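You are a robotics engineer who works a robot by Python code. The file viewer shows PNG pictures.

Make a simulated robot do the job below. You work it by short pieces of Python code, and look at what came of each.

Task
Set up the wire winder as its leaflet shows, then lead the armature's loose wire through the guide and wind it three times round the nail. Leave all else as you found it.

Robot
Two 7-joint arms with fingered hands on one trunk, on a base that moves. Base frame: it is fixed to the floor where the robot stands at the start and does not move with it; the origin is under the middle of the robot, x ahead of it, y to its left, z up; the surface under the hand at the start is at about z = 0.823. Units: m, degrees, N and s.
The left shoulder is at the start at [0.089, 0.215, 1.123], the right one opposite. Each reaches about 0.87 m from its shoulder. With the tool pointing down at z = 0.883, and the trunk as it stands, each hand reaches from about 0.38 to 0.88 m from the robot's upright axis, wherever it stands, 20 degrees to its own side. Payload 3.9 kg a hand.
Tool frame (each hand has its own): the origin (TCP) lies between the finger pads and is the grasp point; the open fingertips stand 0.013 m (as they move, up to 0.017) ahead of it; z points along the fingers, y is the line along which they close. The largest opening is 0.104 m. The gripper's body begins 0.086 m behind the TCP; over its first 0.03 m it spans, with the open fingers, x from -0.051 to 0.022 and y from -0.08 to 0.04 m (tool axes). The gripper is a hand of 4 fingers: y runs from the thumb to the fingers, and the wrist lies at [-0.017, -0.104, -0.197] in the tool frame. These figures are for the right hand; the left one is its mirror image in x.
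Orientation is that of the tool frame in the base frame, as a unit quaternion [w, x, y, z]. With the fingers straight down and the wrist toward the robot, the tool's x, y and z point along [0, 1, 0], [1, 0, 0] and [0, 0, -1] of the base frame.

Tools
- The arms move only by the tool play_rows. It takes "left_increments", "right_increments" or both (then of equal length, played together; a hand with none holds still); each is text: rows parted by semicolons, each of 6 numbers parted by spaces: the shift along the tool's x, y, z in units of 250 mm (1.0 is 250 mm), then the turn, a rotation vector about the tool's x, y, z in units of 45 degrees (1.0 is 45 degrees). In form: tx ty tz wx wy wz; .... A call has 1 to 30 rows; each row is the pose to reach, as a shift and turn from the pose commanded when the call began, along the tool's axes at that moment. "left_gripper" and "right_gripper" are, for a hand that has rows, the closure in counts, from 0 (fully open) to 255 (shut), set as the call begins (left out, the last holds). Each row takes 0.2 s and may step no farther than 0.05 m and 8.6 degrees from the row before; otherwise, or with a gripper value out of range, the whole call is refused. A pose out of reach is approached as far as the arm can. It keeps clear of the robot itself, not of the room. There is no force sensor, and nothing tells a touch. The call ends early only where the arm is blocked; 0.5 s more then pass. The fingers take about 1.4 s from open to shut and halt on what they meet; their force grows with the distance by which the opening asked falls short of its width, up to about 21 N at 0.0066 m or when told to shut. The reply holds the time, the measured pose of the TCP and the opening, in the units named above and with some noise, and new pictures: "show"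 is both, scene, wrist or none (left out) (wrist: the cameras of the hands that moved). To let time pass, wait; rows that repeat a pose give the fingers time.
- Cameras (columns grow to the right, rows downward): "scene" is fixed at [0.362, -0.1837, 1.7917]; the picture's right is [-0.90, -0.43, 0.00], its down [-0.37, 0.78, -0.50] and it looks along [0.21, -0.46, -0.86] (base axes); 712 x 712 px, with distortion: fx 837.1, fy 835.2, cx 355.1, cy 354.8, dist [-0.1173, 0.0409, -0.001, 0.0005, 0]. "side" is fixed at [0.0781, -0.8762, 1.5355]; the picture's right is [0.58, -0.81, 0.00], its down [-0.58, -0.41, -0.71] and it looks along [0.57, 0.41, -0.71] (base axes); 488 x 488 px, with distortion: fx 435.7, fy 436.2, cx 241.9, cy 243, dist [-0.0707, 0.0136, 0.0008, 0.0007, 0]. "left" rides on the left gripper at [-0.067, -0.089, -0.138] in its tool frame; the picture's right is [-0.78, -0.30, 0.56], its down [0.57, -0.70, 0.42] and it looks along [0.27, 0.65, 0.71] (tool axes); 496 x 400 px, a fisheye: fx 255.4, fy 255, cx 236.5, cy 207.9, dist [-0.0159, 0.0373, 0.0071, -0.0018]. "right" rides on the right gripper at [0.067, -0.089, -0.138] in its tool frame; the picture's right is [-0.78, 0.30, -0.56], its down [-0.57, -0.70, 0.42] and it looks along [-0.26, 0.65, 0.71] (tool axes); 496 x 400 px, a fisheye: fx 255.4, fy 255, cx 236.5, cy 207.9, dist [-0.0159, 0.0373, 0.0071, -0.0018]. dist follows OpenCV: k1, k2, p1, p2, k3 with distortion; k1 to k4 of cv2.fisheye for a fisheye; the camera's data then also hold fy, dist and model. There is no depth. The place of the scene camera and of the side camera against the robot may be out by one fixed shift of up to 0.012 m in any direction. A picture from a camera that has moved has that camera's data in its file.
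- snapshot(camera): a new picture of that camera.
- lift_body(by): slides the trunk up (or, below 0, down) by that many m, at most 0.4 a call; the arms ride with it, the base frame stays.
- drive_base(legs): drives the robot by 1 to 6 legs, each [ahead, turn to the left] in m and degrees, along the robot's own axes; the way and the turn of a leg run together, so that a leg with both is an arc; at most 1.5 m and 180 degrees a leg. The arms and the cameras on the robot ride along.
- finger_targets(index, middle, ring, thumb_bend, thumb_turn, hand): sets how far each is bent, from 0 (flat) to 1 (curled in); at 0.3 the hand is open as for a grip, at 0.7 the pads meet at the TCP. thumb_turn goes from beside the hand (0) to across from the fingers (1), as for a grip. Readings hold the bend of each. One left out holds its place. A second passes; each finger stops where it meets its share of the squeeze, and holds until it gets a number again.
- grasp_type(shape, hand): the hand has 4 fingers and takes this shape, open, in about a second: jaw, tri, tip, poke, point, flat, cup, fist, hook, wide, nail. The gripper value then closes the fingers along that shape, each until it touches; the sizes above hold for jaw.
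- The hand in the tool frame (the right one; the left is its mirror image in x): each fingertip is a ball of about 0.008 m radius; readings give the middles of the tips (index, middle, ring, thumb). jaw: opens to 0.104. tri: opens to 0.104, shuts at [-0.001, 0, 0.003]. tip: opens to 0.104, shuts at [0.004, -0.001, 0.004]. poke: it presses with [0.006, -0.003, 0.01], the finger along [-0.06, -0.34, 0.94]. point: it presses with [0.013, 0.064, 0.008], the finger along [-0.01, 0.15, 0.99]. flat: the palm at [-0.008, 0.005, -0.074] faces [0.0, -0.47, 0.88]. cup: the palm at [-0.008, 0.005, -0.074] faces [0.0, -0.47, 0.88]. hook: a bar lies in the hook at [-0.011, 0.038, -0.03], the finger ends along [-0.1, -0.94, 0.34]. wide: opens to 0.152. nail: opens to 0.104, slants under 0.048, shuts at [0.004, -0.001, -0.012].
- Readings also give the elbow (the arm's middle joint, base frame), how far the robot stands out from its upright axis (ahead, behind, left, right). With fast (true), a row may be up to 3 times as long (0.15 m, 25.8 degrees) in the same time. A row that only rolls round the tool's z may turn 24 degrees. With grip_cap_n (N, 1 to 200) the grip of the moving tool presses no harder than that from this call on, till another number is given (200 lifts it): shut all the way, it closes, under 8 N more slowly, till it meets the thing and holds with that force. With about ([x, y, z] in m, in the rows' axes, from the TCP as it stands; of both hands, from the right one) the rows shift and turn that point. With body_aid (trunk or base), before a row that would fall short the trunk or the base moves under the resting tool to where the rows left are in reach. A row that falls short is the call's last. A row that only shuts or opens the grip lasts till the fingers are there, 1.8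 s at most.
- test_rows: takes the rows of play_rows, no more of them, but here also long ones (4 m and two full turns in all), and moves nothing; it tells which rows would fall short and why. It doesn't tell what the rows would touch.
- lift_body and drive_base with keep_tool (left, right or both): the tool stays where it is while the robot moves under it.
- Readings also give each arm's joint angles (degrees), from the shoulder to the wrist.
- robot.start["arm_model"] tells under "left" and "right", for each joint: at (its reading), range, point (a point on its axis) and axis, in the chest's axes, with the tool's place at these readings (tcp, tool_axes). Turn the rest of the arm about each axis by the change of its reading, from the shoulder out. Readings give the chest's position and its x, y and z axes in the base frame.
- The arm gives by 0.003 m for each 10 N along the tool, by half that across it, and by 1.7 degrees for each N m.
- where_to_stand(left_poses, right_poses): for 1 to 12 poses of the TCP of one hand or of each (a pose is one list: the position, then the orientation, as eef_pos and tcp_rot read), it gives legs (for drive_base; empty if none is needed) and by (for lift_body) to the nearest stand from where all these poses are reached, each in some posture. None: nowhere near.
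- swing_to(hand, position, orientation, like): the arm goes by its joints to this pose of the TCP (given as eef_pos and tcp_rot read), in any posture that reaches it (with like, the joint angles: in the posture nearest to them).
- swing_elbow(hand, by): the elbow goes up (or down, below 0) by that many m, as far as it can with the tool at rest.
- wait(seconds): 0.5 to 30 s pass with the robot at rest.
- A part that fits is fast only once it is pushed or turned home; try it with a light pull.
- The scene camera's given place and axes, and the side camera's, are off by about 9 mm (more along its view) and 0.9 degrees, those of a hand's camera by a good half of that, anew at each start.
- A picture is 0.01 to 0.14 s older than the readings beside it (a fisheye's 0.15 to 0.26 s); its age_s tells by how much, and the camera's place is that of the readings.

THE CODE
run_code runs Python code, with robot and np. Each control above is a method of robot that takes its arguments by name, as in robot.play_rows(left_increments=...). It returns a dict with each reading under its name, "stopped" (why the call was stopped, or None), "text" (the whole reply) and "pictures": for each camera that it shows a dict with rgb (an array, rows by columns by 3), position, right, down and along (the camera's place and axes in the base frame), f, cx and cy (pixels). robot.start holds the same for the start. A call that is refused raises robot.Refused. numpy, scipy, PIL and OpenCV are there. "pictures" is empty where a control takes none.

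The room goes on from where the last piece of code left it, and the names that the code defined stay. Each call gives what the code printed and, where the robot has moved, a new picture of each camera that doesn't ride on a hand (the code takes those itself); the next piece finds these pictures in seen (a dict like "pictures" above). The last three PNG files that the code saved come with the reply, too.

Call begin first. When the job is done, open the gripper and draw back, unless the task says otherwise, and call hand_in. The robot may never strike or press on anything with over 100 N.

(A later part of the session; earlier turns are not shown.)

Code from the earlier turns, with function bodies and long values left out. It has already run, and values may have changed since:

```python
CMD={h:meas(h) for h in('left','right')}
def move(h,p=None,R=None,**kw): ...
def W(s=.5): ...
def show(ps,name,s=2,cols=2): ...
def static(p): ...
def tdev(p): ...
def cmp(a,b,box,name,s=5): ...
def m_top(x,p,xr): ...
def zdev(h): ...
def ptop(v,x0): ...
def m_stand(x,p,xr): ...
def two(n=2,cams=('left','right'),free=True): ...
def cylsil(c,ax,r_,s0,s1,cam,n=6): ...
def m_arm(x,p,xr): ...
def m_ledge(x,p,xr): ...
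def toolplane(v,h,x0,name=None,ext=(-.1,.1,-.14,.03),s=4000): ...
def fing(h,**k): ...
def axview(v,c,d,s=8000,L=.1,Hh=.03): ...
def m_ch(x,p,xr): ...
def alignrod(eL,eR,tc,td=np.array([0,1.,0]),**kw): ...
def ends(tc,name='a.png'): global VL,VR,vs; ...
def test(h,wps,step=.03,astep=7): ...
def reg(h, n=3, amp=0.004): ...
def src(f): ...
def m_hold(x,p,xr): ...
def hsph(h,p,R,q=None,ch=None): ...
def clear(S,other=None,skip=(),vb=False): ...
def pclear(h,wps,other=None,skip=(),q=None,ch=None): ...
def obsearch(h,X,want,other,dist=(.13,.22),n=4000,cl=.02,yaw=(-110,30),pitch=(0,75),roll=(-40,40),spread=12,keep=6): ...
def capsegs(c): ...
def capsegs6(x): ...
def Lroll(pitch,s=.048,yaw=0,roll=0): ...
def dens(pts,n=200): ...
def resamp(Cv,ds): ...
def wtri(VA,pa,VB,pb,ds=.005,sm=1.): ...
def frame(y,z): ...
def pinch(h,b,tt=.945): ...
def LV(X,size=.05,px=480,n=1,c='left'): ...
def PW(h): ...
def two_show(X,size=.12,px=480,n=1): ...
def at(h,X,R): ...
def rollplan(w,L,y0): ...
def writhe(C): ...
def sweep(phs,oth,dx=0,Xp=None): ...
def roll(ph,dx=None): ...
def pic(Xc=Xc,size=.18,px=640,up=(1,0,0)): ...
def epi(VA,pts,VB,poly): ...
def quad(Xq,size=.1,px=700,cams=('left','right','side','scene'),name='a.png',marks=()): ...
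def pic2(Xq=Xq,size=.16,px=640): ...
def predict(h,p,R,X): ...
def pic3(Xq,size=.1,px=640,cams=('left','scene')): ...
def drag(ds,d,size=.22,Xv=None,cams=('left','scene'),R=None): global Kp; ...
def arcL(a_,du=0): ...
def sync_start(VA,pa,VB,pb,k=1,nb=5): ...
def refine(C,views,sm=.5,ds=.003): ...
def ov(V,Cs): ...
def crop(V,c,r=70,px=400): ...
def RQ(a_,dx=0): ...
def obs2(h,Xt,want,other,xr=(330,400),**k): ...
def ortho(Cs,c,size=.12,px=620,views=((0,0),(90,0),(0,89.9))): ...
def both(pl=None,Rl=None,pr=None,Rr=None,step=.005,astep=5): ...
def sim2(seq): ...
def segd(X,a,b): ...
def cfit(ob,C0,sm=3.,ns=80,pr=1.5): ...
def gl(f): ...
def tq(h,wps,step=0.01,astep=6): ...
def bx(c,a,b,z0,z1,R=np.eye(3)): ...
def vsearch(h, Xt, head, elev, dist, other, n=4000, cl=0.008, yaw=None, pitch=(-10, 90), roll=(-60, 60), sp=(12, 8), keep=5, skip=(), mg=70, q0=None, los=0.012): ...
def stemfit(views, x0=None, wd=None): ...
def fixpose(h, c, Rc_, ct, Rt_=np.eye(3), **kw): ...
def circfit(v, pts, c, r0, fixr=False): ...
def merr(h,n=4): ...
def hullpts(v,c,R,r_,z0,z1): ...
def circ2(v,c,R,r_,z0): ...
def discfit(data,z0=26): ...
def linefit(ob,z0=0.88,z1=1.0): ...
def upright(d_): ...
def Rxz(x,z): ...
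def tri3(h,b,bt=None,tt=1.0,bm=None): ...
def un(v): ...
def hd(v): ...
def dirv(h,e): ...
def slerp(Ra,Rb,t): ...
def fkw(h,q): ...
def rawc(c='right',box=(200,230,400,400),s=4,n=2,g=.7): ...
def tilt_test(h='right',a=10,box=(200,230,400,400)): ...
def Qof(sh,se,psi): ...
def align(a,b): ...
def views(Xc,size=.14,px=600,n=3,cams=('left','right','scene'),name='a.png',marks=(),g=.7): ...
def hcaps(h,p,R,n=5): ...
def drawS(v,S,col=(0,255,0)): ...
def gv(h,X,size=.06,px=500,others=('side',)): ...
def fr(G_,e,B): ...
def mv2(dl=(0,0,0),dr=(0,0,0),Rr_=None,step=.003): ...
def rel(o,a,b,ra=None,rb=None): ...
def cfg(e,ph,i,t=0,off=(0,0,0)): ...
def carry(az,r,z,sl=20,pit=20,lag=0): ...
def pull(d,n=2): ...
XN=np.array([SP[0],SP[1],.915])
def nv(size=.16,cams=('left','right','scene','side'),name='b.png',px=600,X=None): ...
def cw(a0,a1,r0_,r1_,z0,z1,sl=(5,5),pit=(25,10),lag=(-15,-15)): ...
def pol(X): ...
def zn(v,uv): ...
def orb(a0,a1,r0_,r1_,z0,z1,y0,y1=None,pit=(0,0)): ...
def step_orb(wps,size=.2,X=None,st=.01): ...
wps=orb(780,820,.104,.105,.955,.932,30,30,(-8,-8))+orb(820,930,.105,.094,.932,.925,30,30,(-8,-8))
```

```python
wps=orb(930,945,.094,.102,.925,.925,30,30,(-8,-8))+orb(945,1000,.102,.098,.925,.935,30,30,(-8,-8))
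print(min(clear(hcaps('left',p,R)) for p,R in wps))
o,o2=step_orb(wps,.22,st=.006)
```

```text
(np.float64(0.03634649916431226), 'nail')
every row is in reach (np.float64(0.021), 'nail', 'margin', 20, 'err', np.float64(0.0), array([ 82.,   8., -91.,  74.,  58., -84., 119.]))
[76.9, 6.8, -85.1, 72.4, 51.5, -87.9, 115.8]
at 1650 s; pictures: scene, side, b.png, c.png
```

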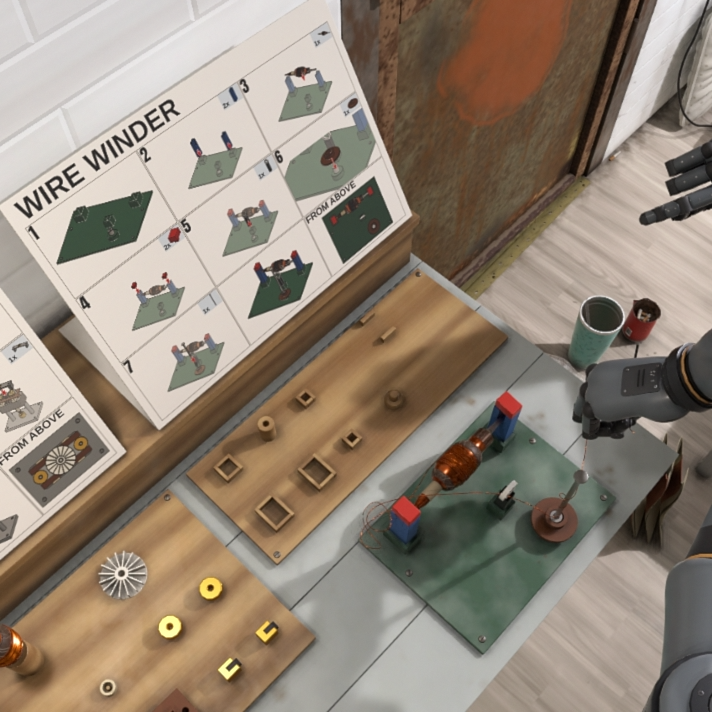

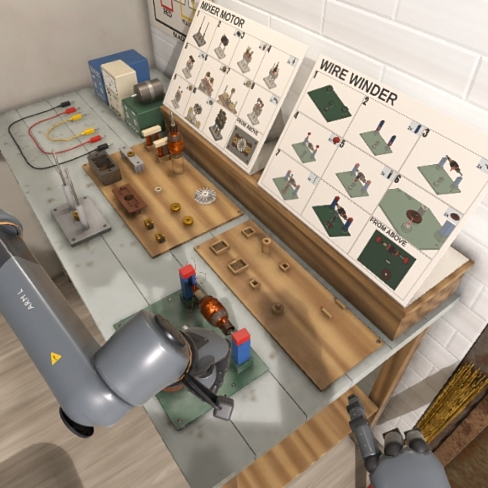

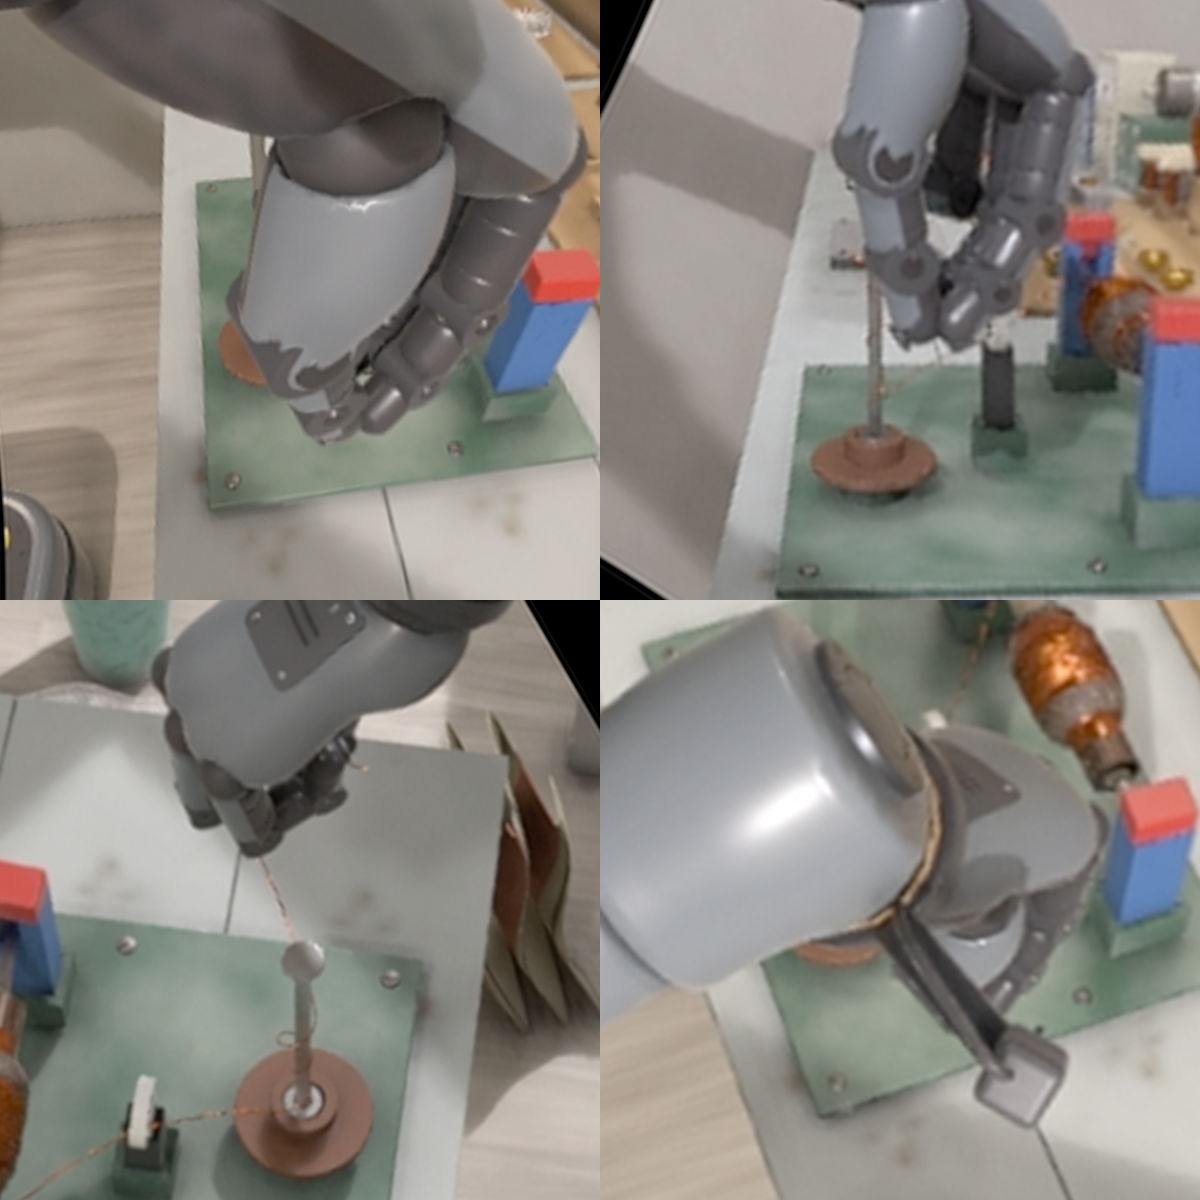

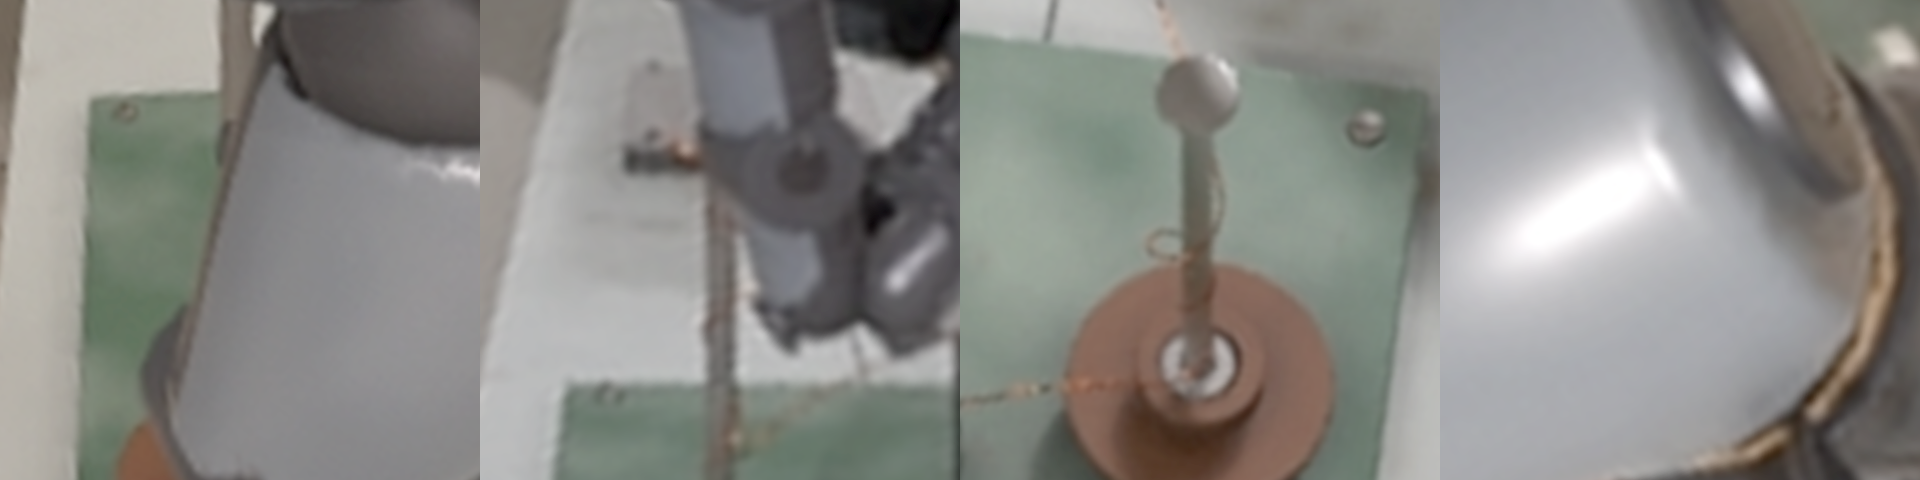

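```python
wps=orb(1000,1030,.098,.095,.935,.95,30,30,(-8,-8))+orb(1030,1140,.095,.086,.95,.948,30,30,(-8,-8))
print(min(clear(hcaps('left',p,R)) for p,R in wps))
o,o2=step_orb(wps,.22,st=.008)
```

```text
(np.float64(0.015470410465875273), 'postR')
every row is in reach (np.float64(0.01), 'postR', 'margin', 28, 'err', np.float64(0.0), array([ 72.,  38., -85.,  98.,  50., -84., 112.]))
[71.5, 37.6, -84.0, 98.0, 49.3, -84.6, 111.2]
at 1658 s; pictures: scene, side, b.png, c.png
```

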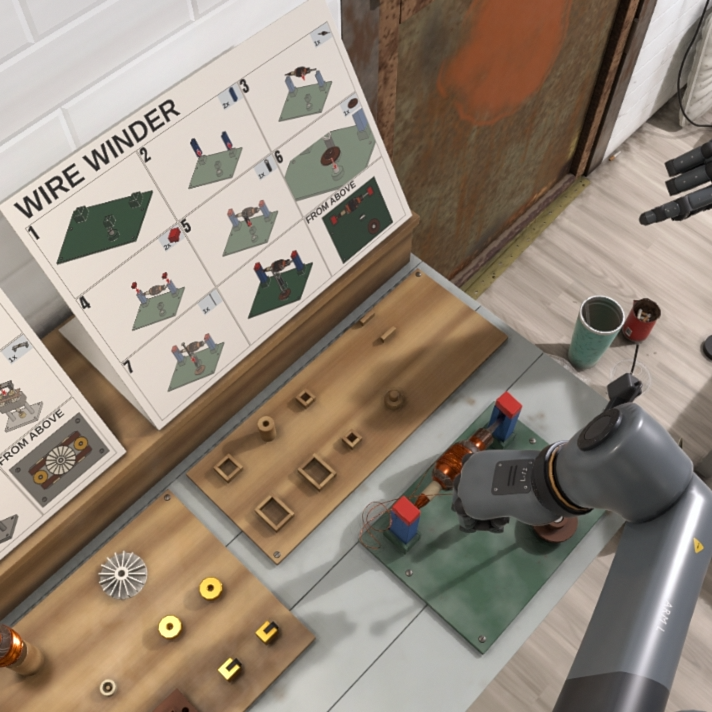

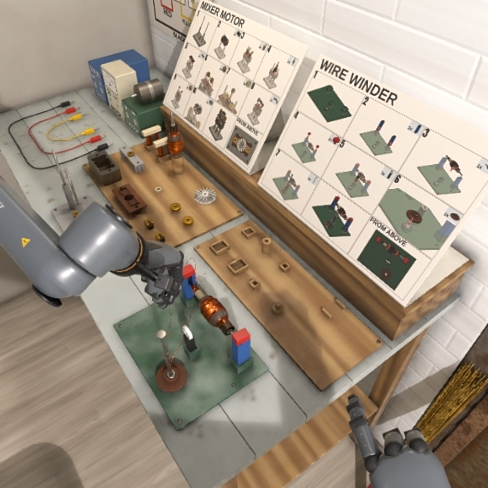

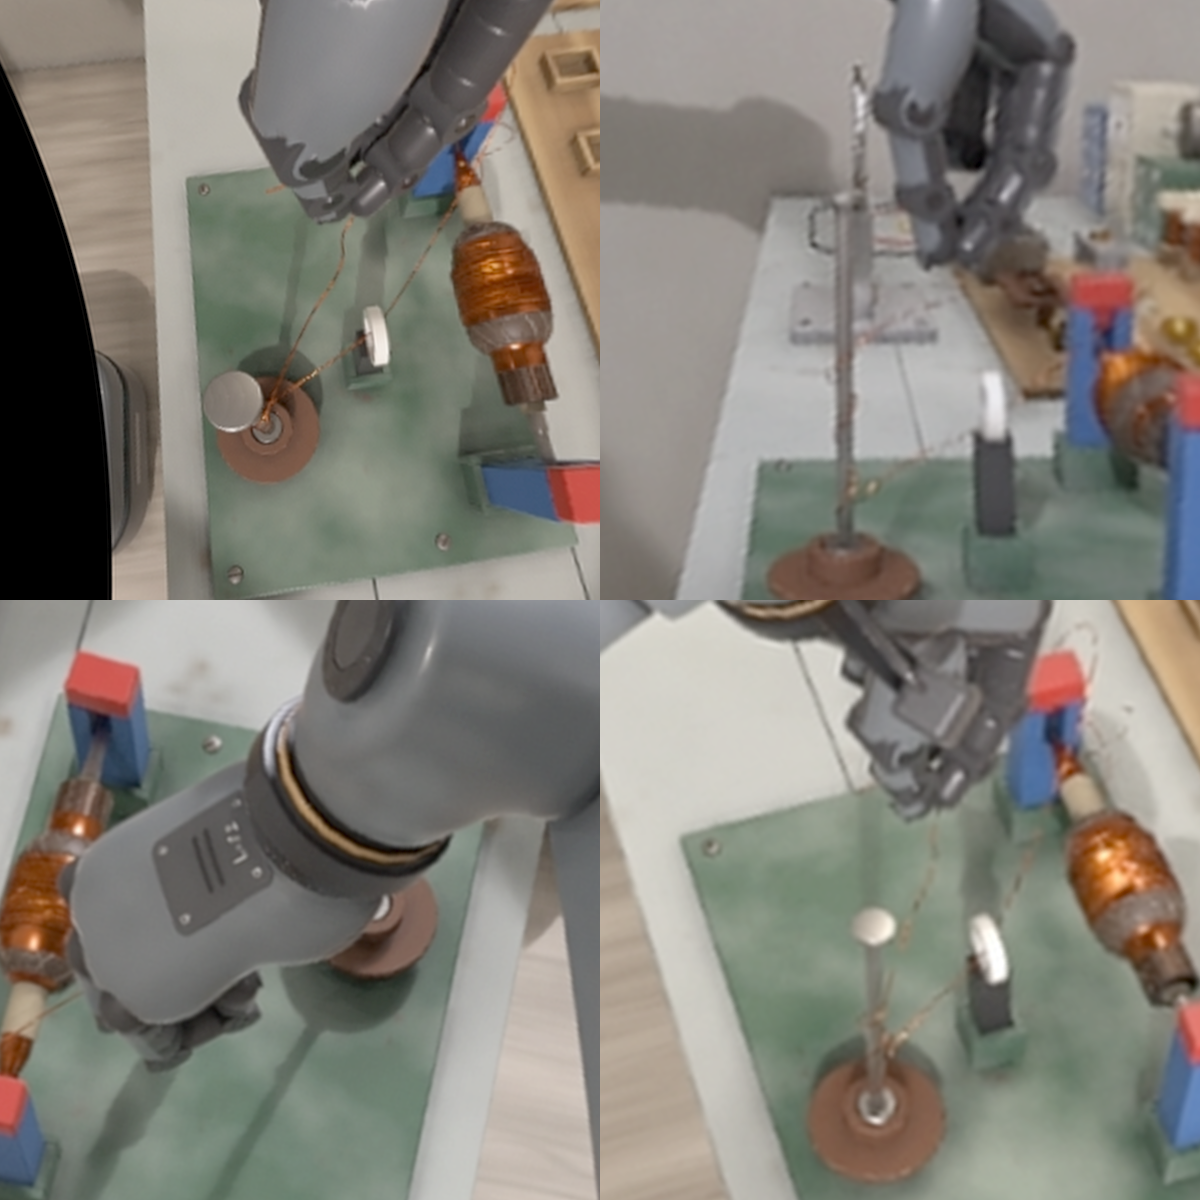

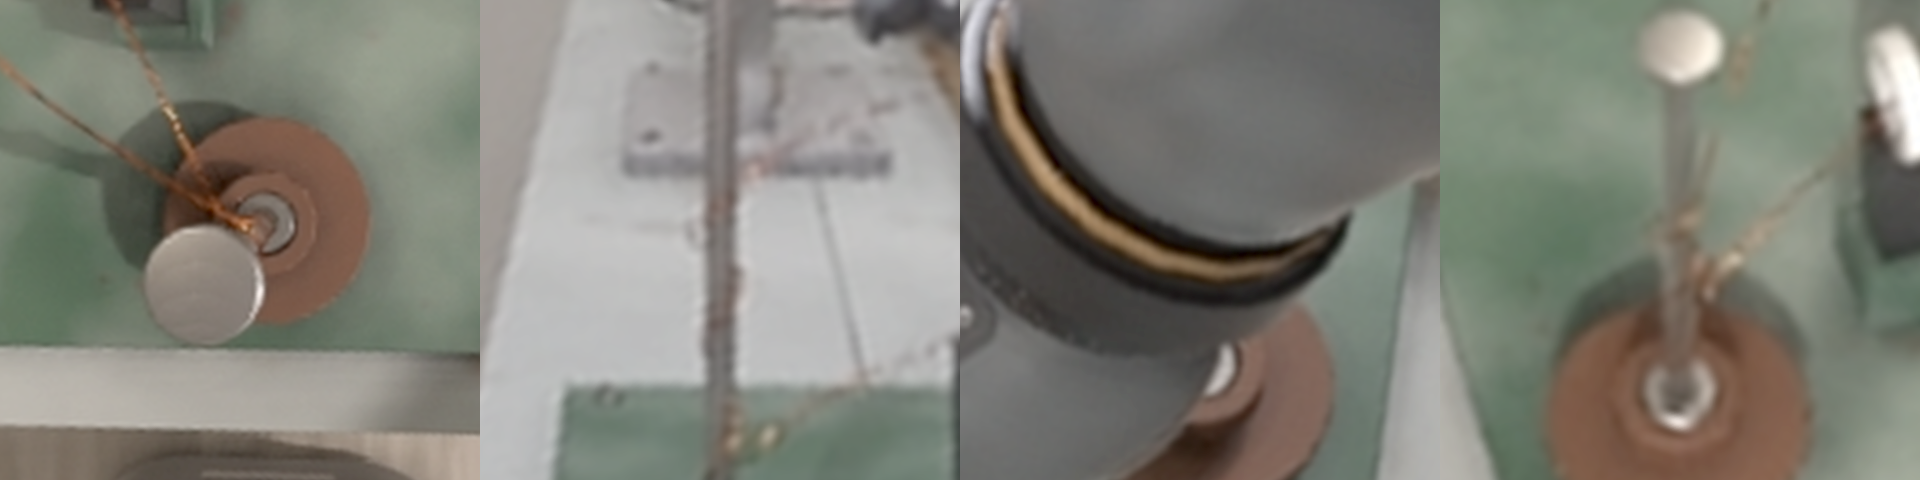

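```python
wps=orb(1140,1180,.086,.086,.948,.93,30,25,(-8,-4))+orb(1180,1310,.086,.076,.93,.93,25,20,(-4,6))
print(min(clear(hcaps('left',p,R)) for p,R in wps))
o,o2=step_orb(wps,.2,st=.008)
```

```text
(np.float64(0.030014659273555698), 'nail')
every row is in reach (np.float64(0.007), 'nail', 'margin', 16, 'err', np.float64(0.0), array([ 72.,  17., -93.,  99.,  33., -97., 124.]))
[72.4, 16.4, -93.6, 98.7, 33.0, -96.6, 124.6]
at 1668 s; pictures: scene, side, b.png, c.png
```

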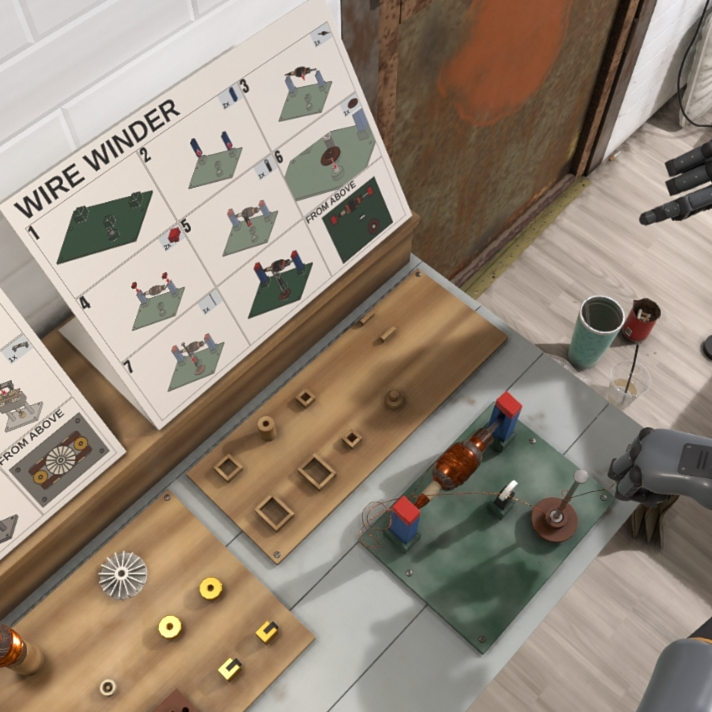

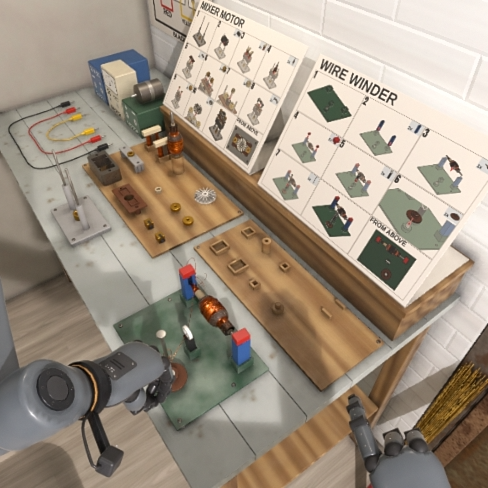

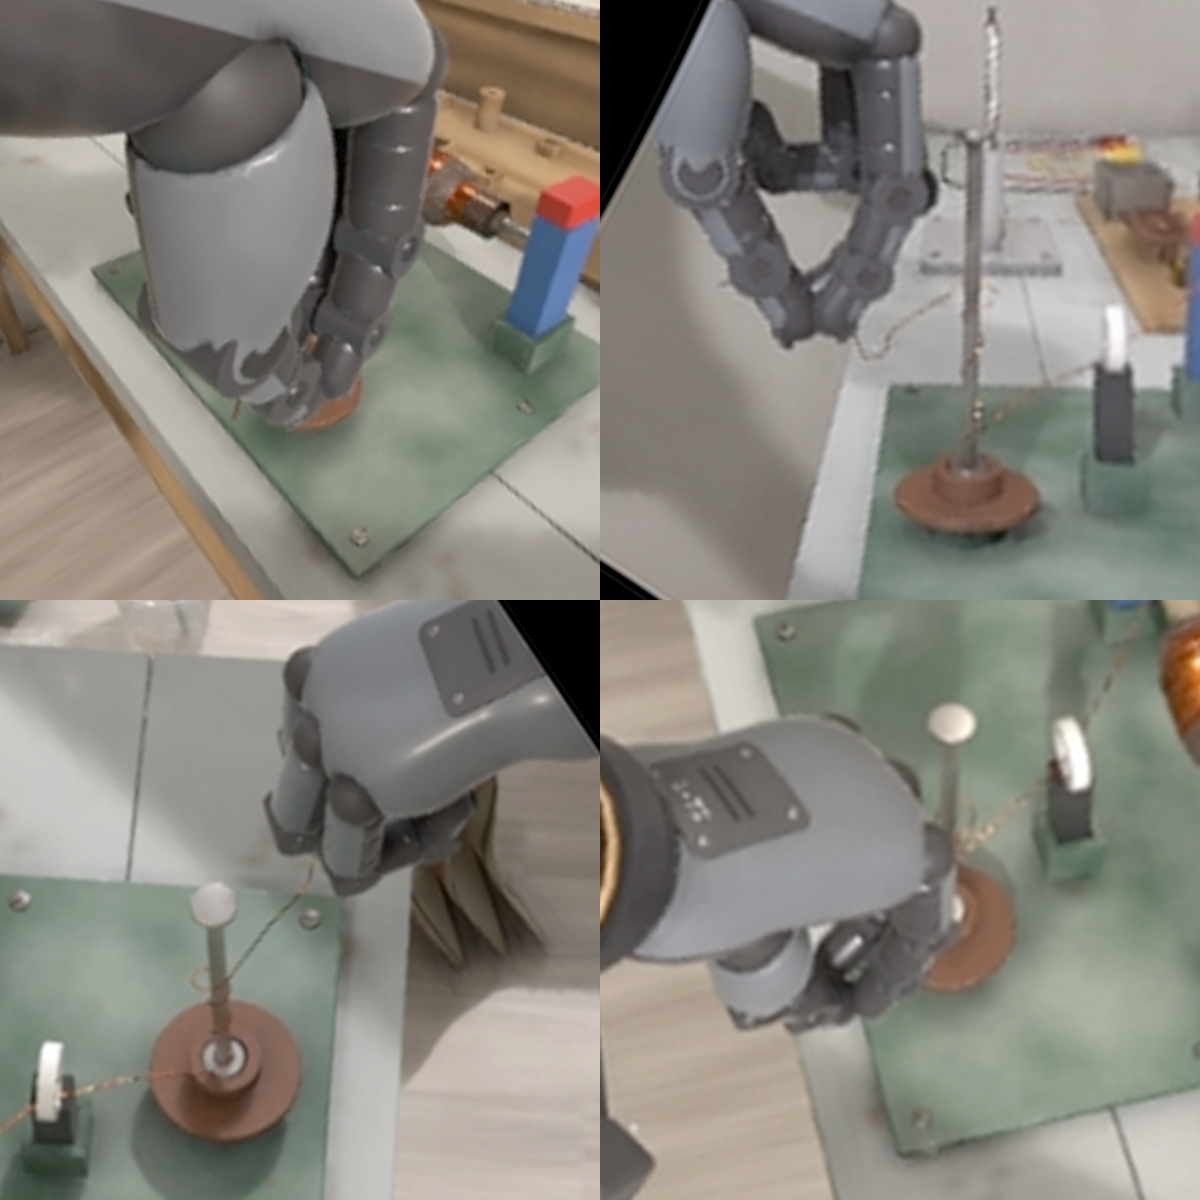

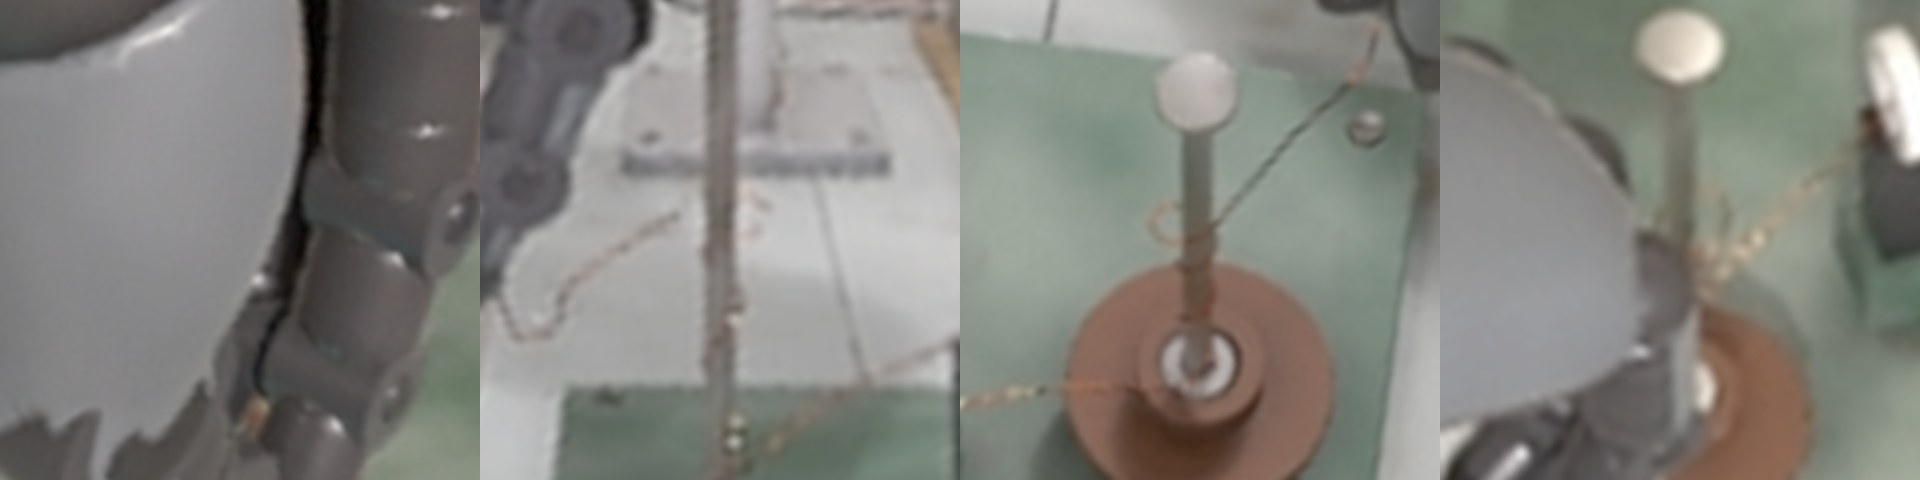

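```python
wps=orb(1310,1340,.076,.078,.93,.93,20,20,(6,6))
print(min(clear(hcaps('left',p,R)) for p,R in wps))
o,o2=step_orb(wps,.2,st=.005)
show(o2,'d.png',1,4)
wps=orb(1340,1285,.078,.079,.93,.93,20,10,(6,10))
print(min(clear(hcaps('left',p,R)) for p,R in wps))
o,o2=step_orb(wps,.2,st=.005)
```

```text
(np.float64(0.02280902169057803), 'nail')
every row is in reach (np.float64(0.008), 'nail', 'margin', 19, 'err', np.float64(0.0), array([ 71.,  12., -90.,  89.,  31., -94., 118.]))
[73.6, 12.3, -92.3, 88.7, 34.2, -92.4, 120.3]
(np.float64(0.024143447110388246), 'nail')
every row is in reach (np.float64(0.011), 'nail', 'margin', 16, 'err', np.float64(0.0), array([ 53.,  22., -86., 108.,   8., -99., 107.]))
[73.4, 24.4, -99.5, 110.7, 25.2, -93.7, 123.7]
at 1678 s; pictures: scene, side, d.png, b.png, c.png
```

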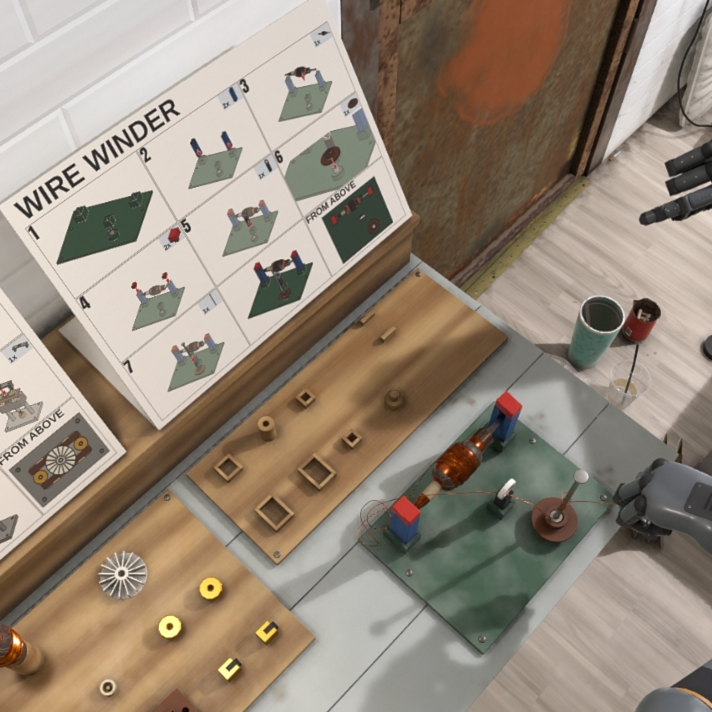

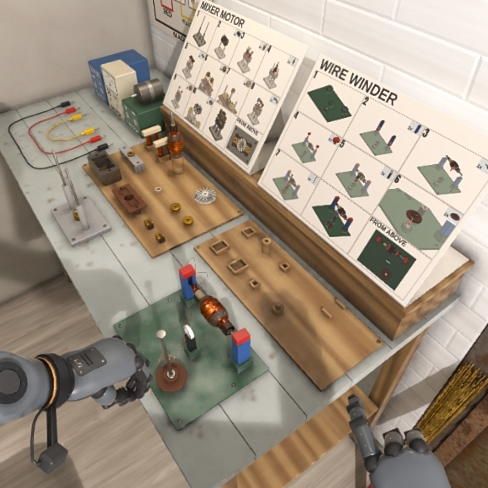

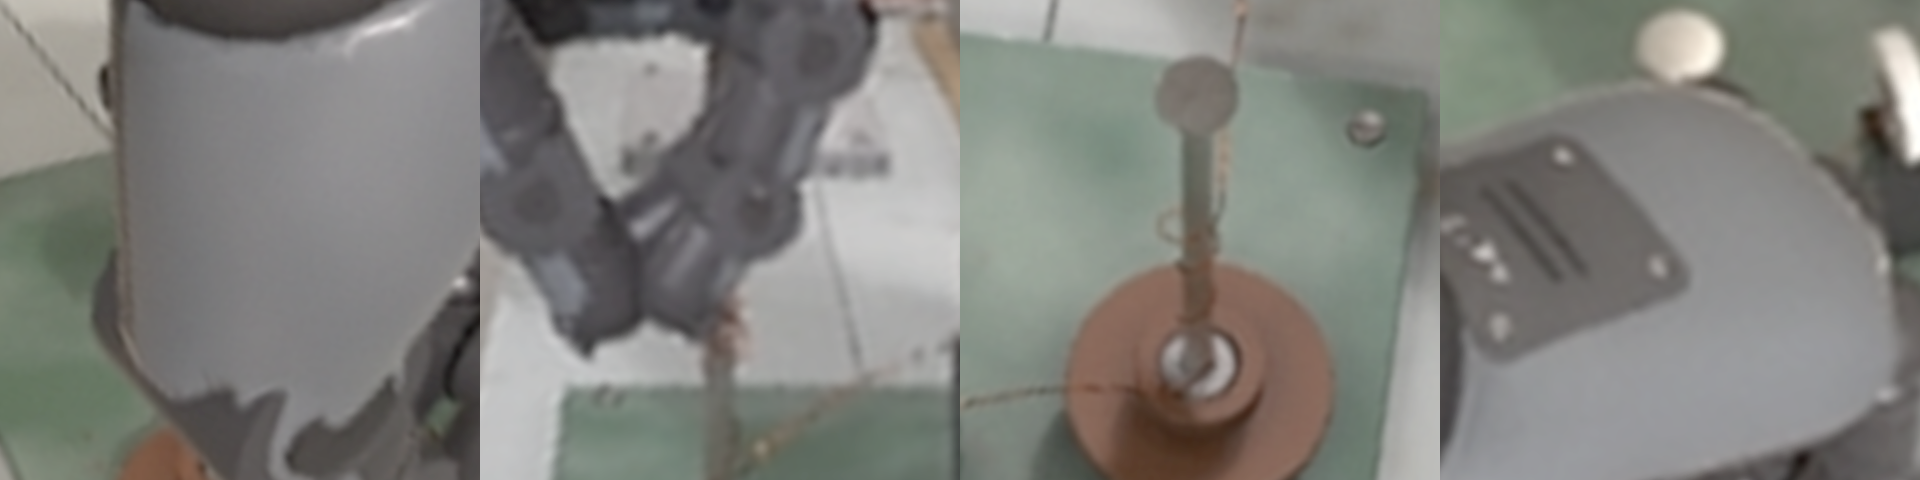

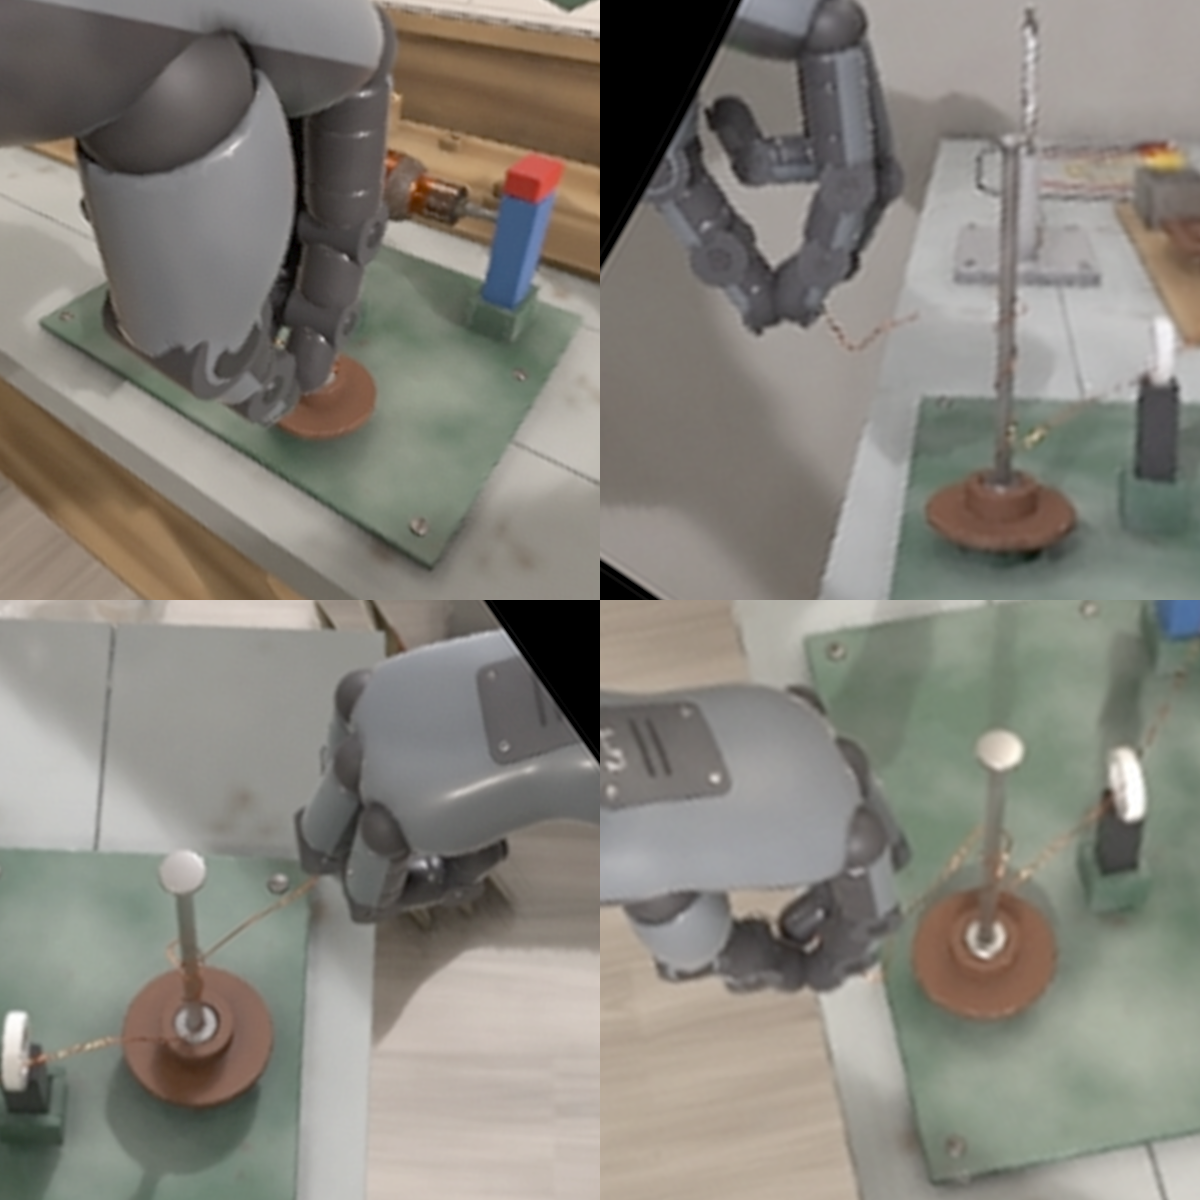

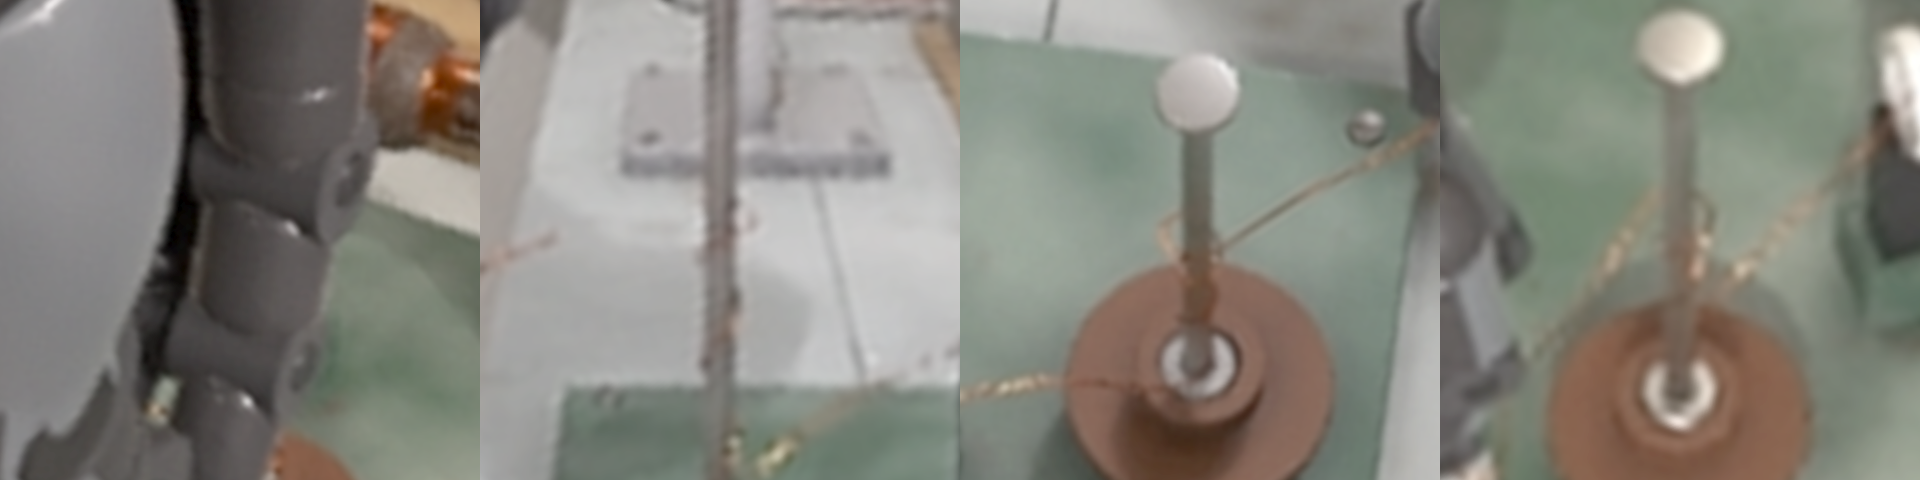

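```python
XT=(XN+CMD['left'][0])/2
tri3('left',.70);W(.5);a=views(XT,.16,560,2,('left','right','scene'),'c.png')
fing('left',thumb_bend=.55);fing('left',index=.66,middle=.66);W(.5);b=views(XT,.16,560,2,('left','right','scene'),'c.png')
show(a+b,'b.png',1,3)
```

```text
tri3 0.7 [[-7.7, 7.2, 2.8], [11.3, 8.4, 3.1], [-0.8, -9.1, 2.9]] [0.7, 0.7, 0.95, 0.69, 1.0]
at 1683 s; pictures: scene, side, c.png, b.png
```

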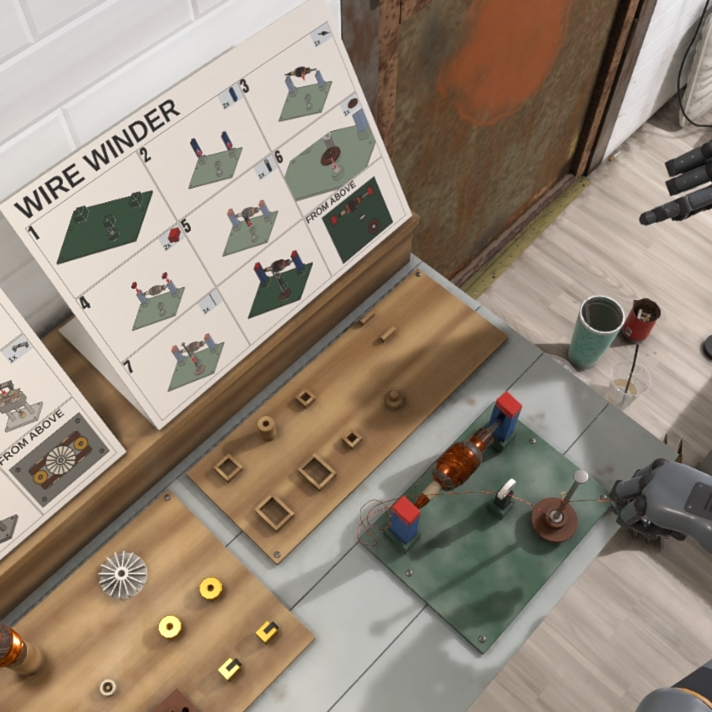

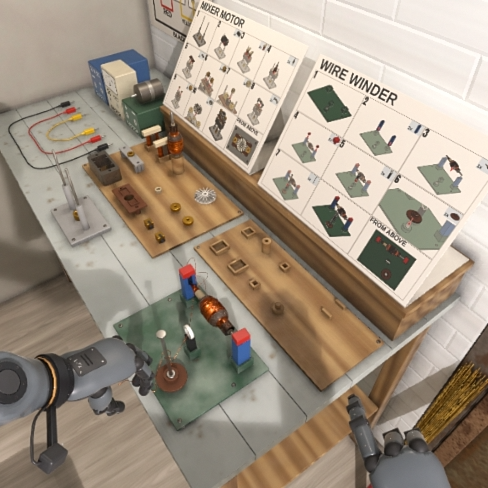

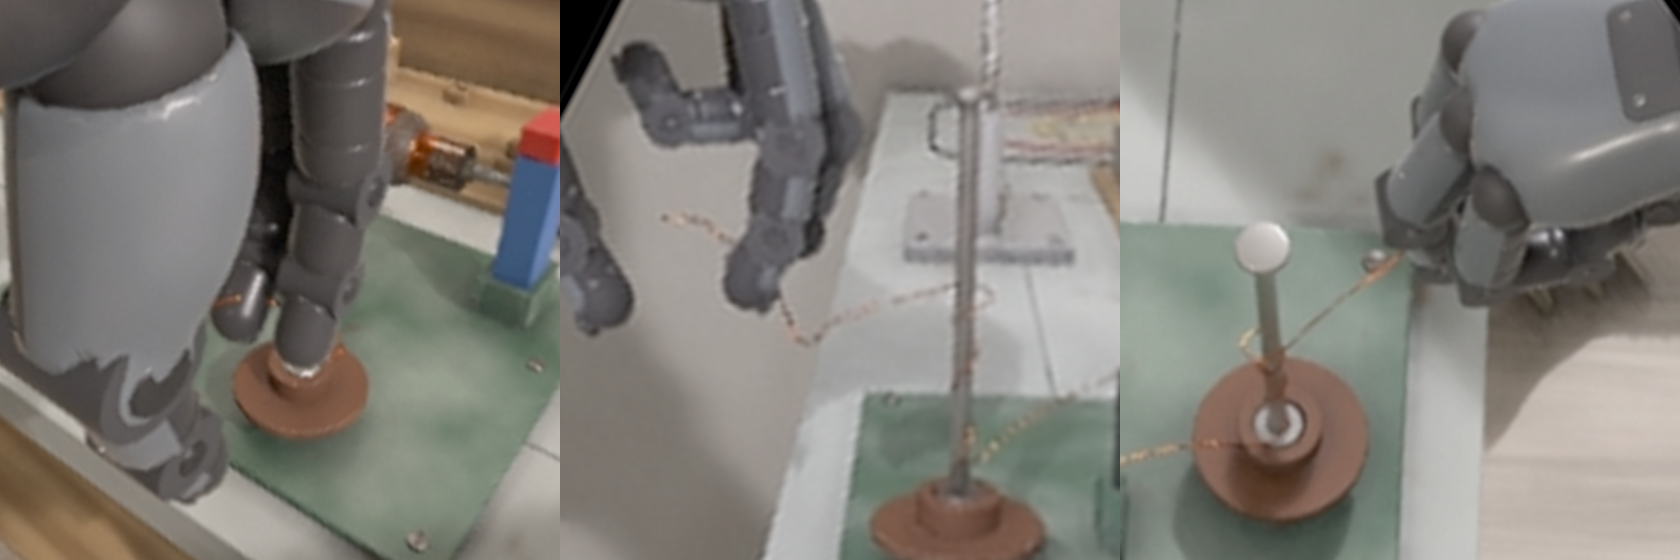

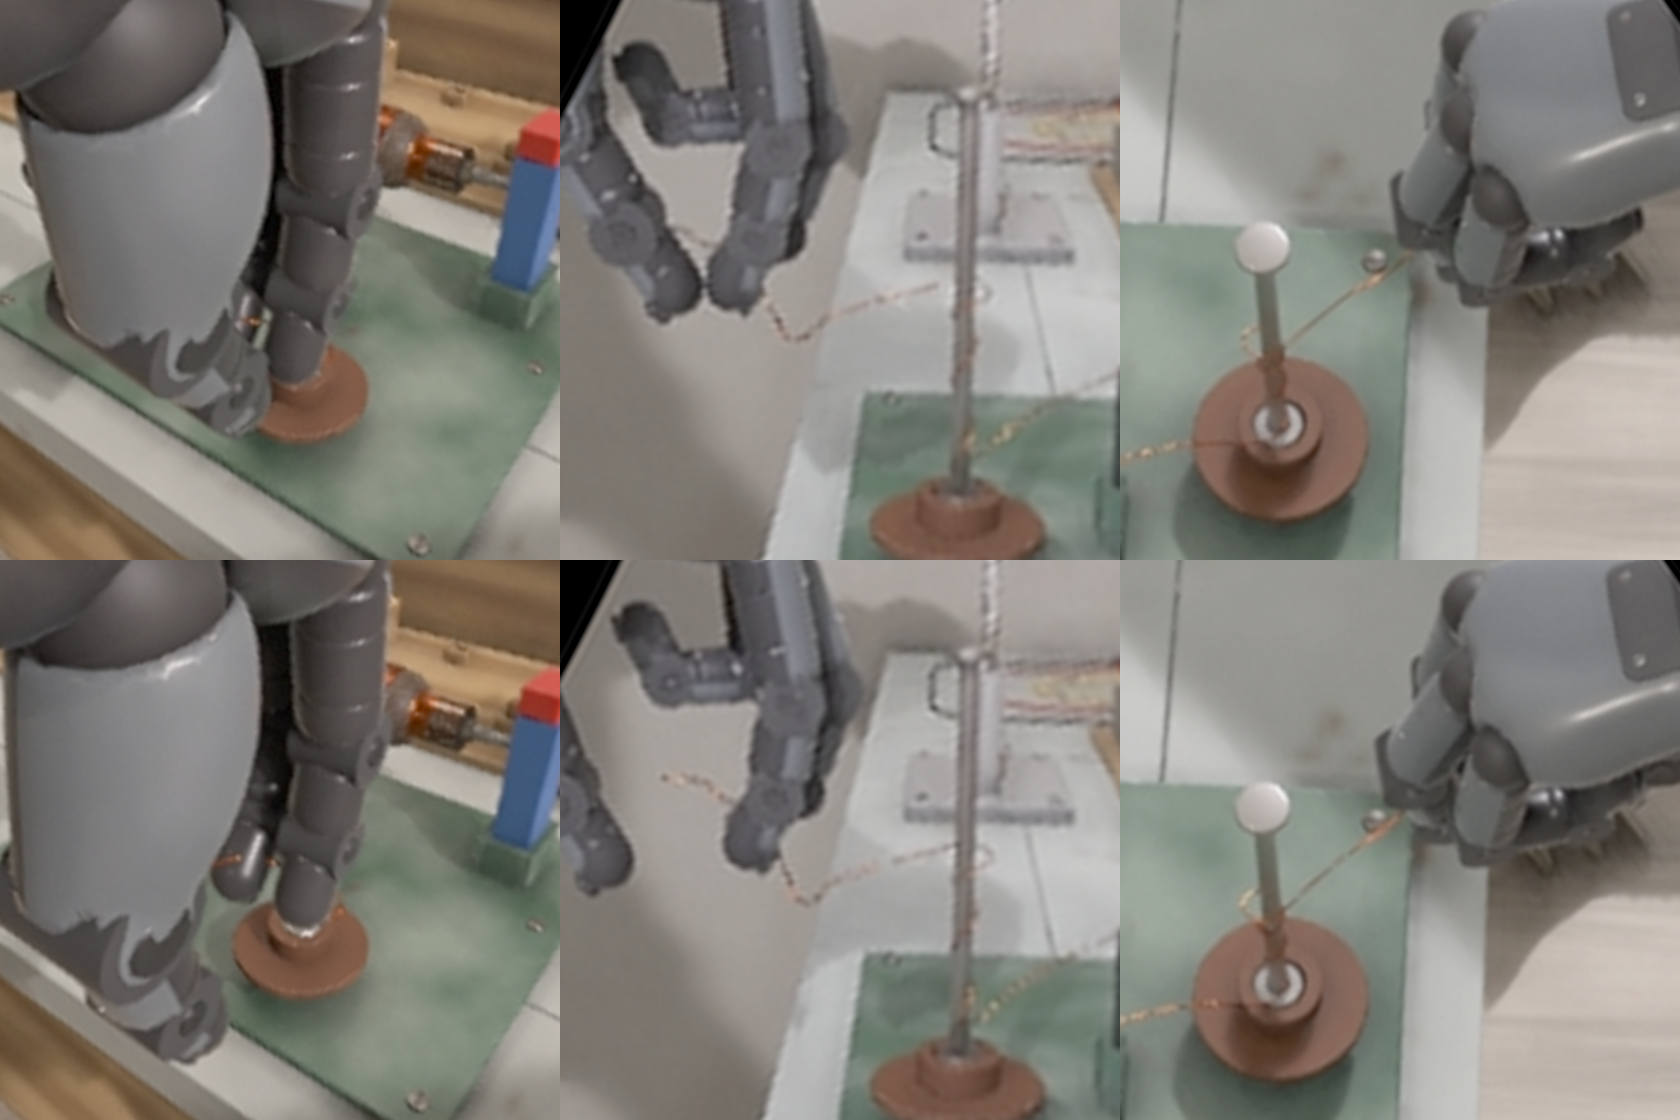

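```python
fing('left',index=.55);W(.5);a=views(XT,.16,560,2,('left','right','scene'),'c.png')
move('left',CMD['left'][0]+np.array([0.002,.003,.025]),step=.004);W(.5);b=views(XT,.16,560,2,('left','right','scene'),'c.png')
show(a+b,'b.png',1,3)
```

```text
at 1687 s; pictures: scene, side, c.png, b.png
```

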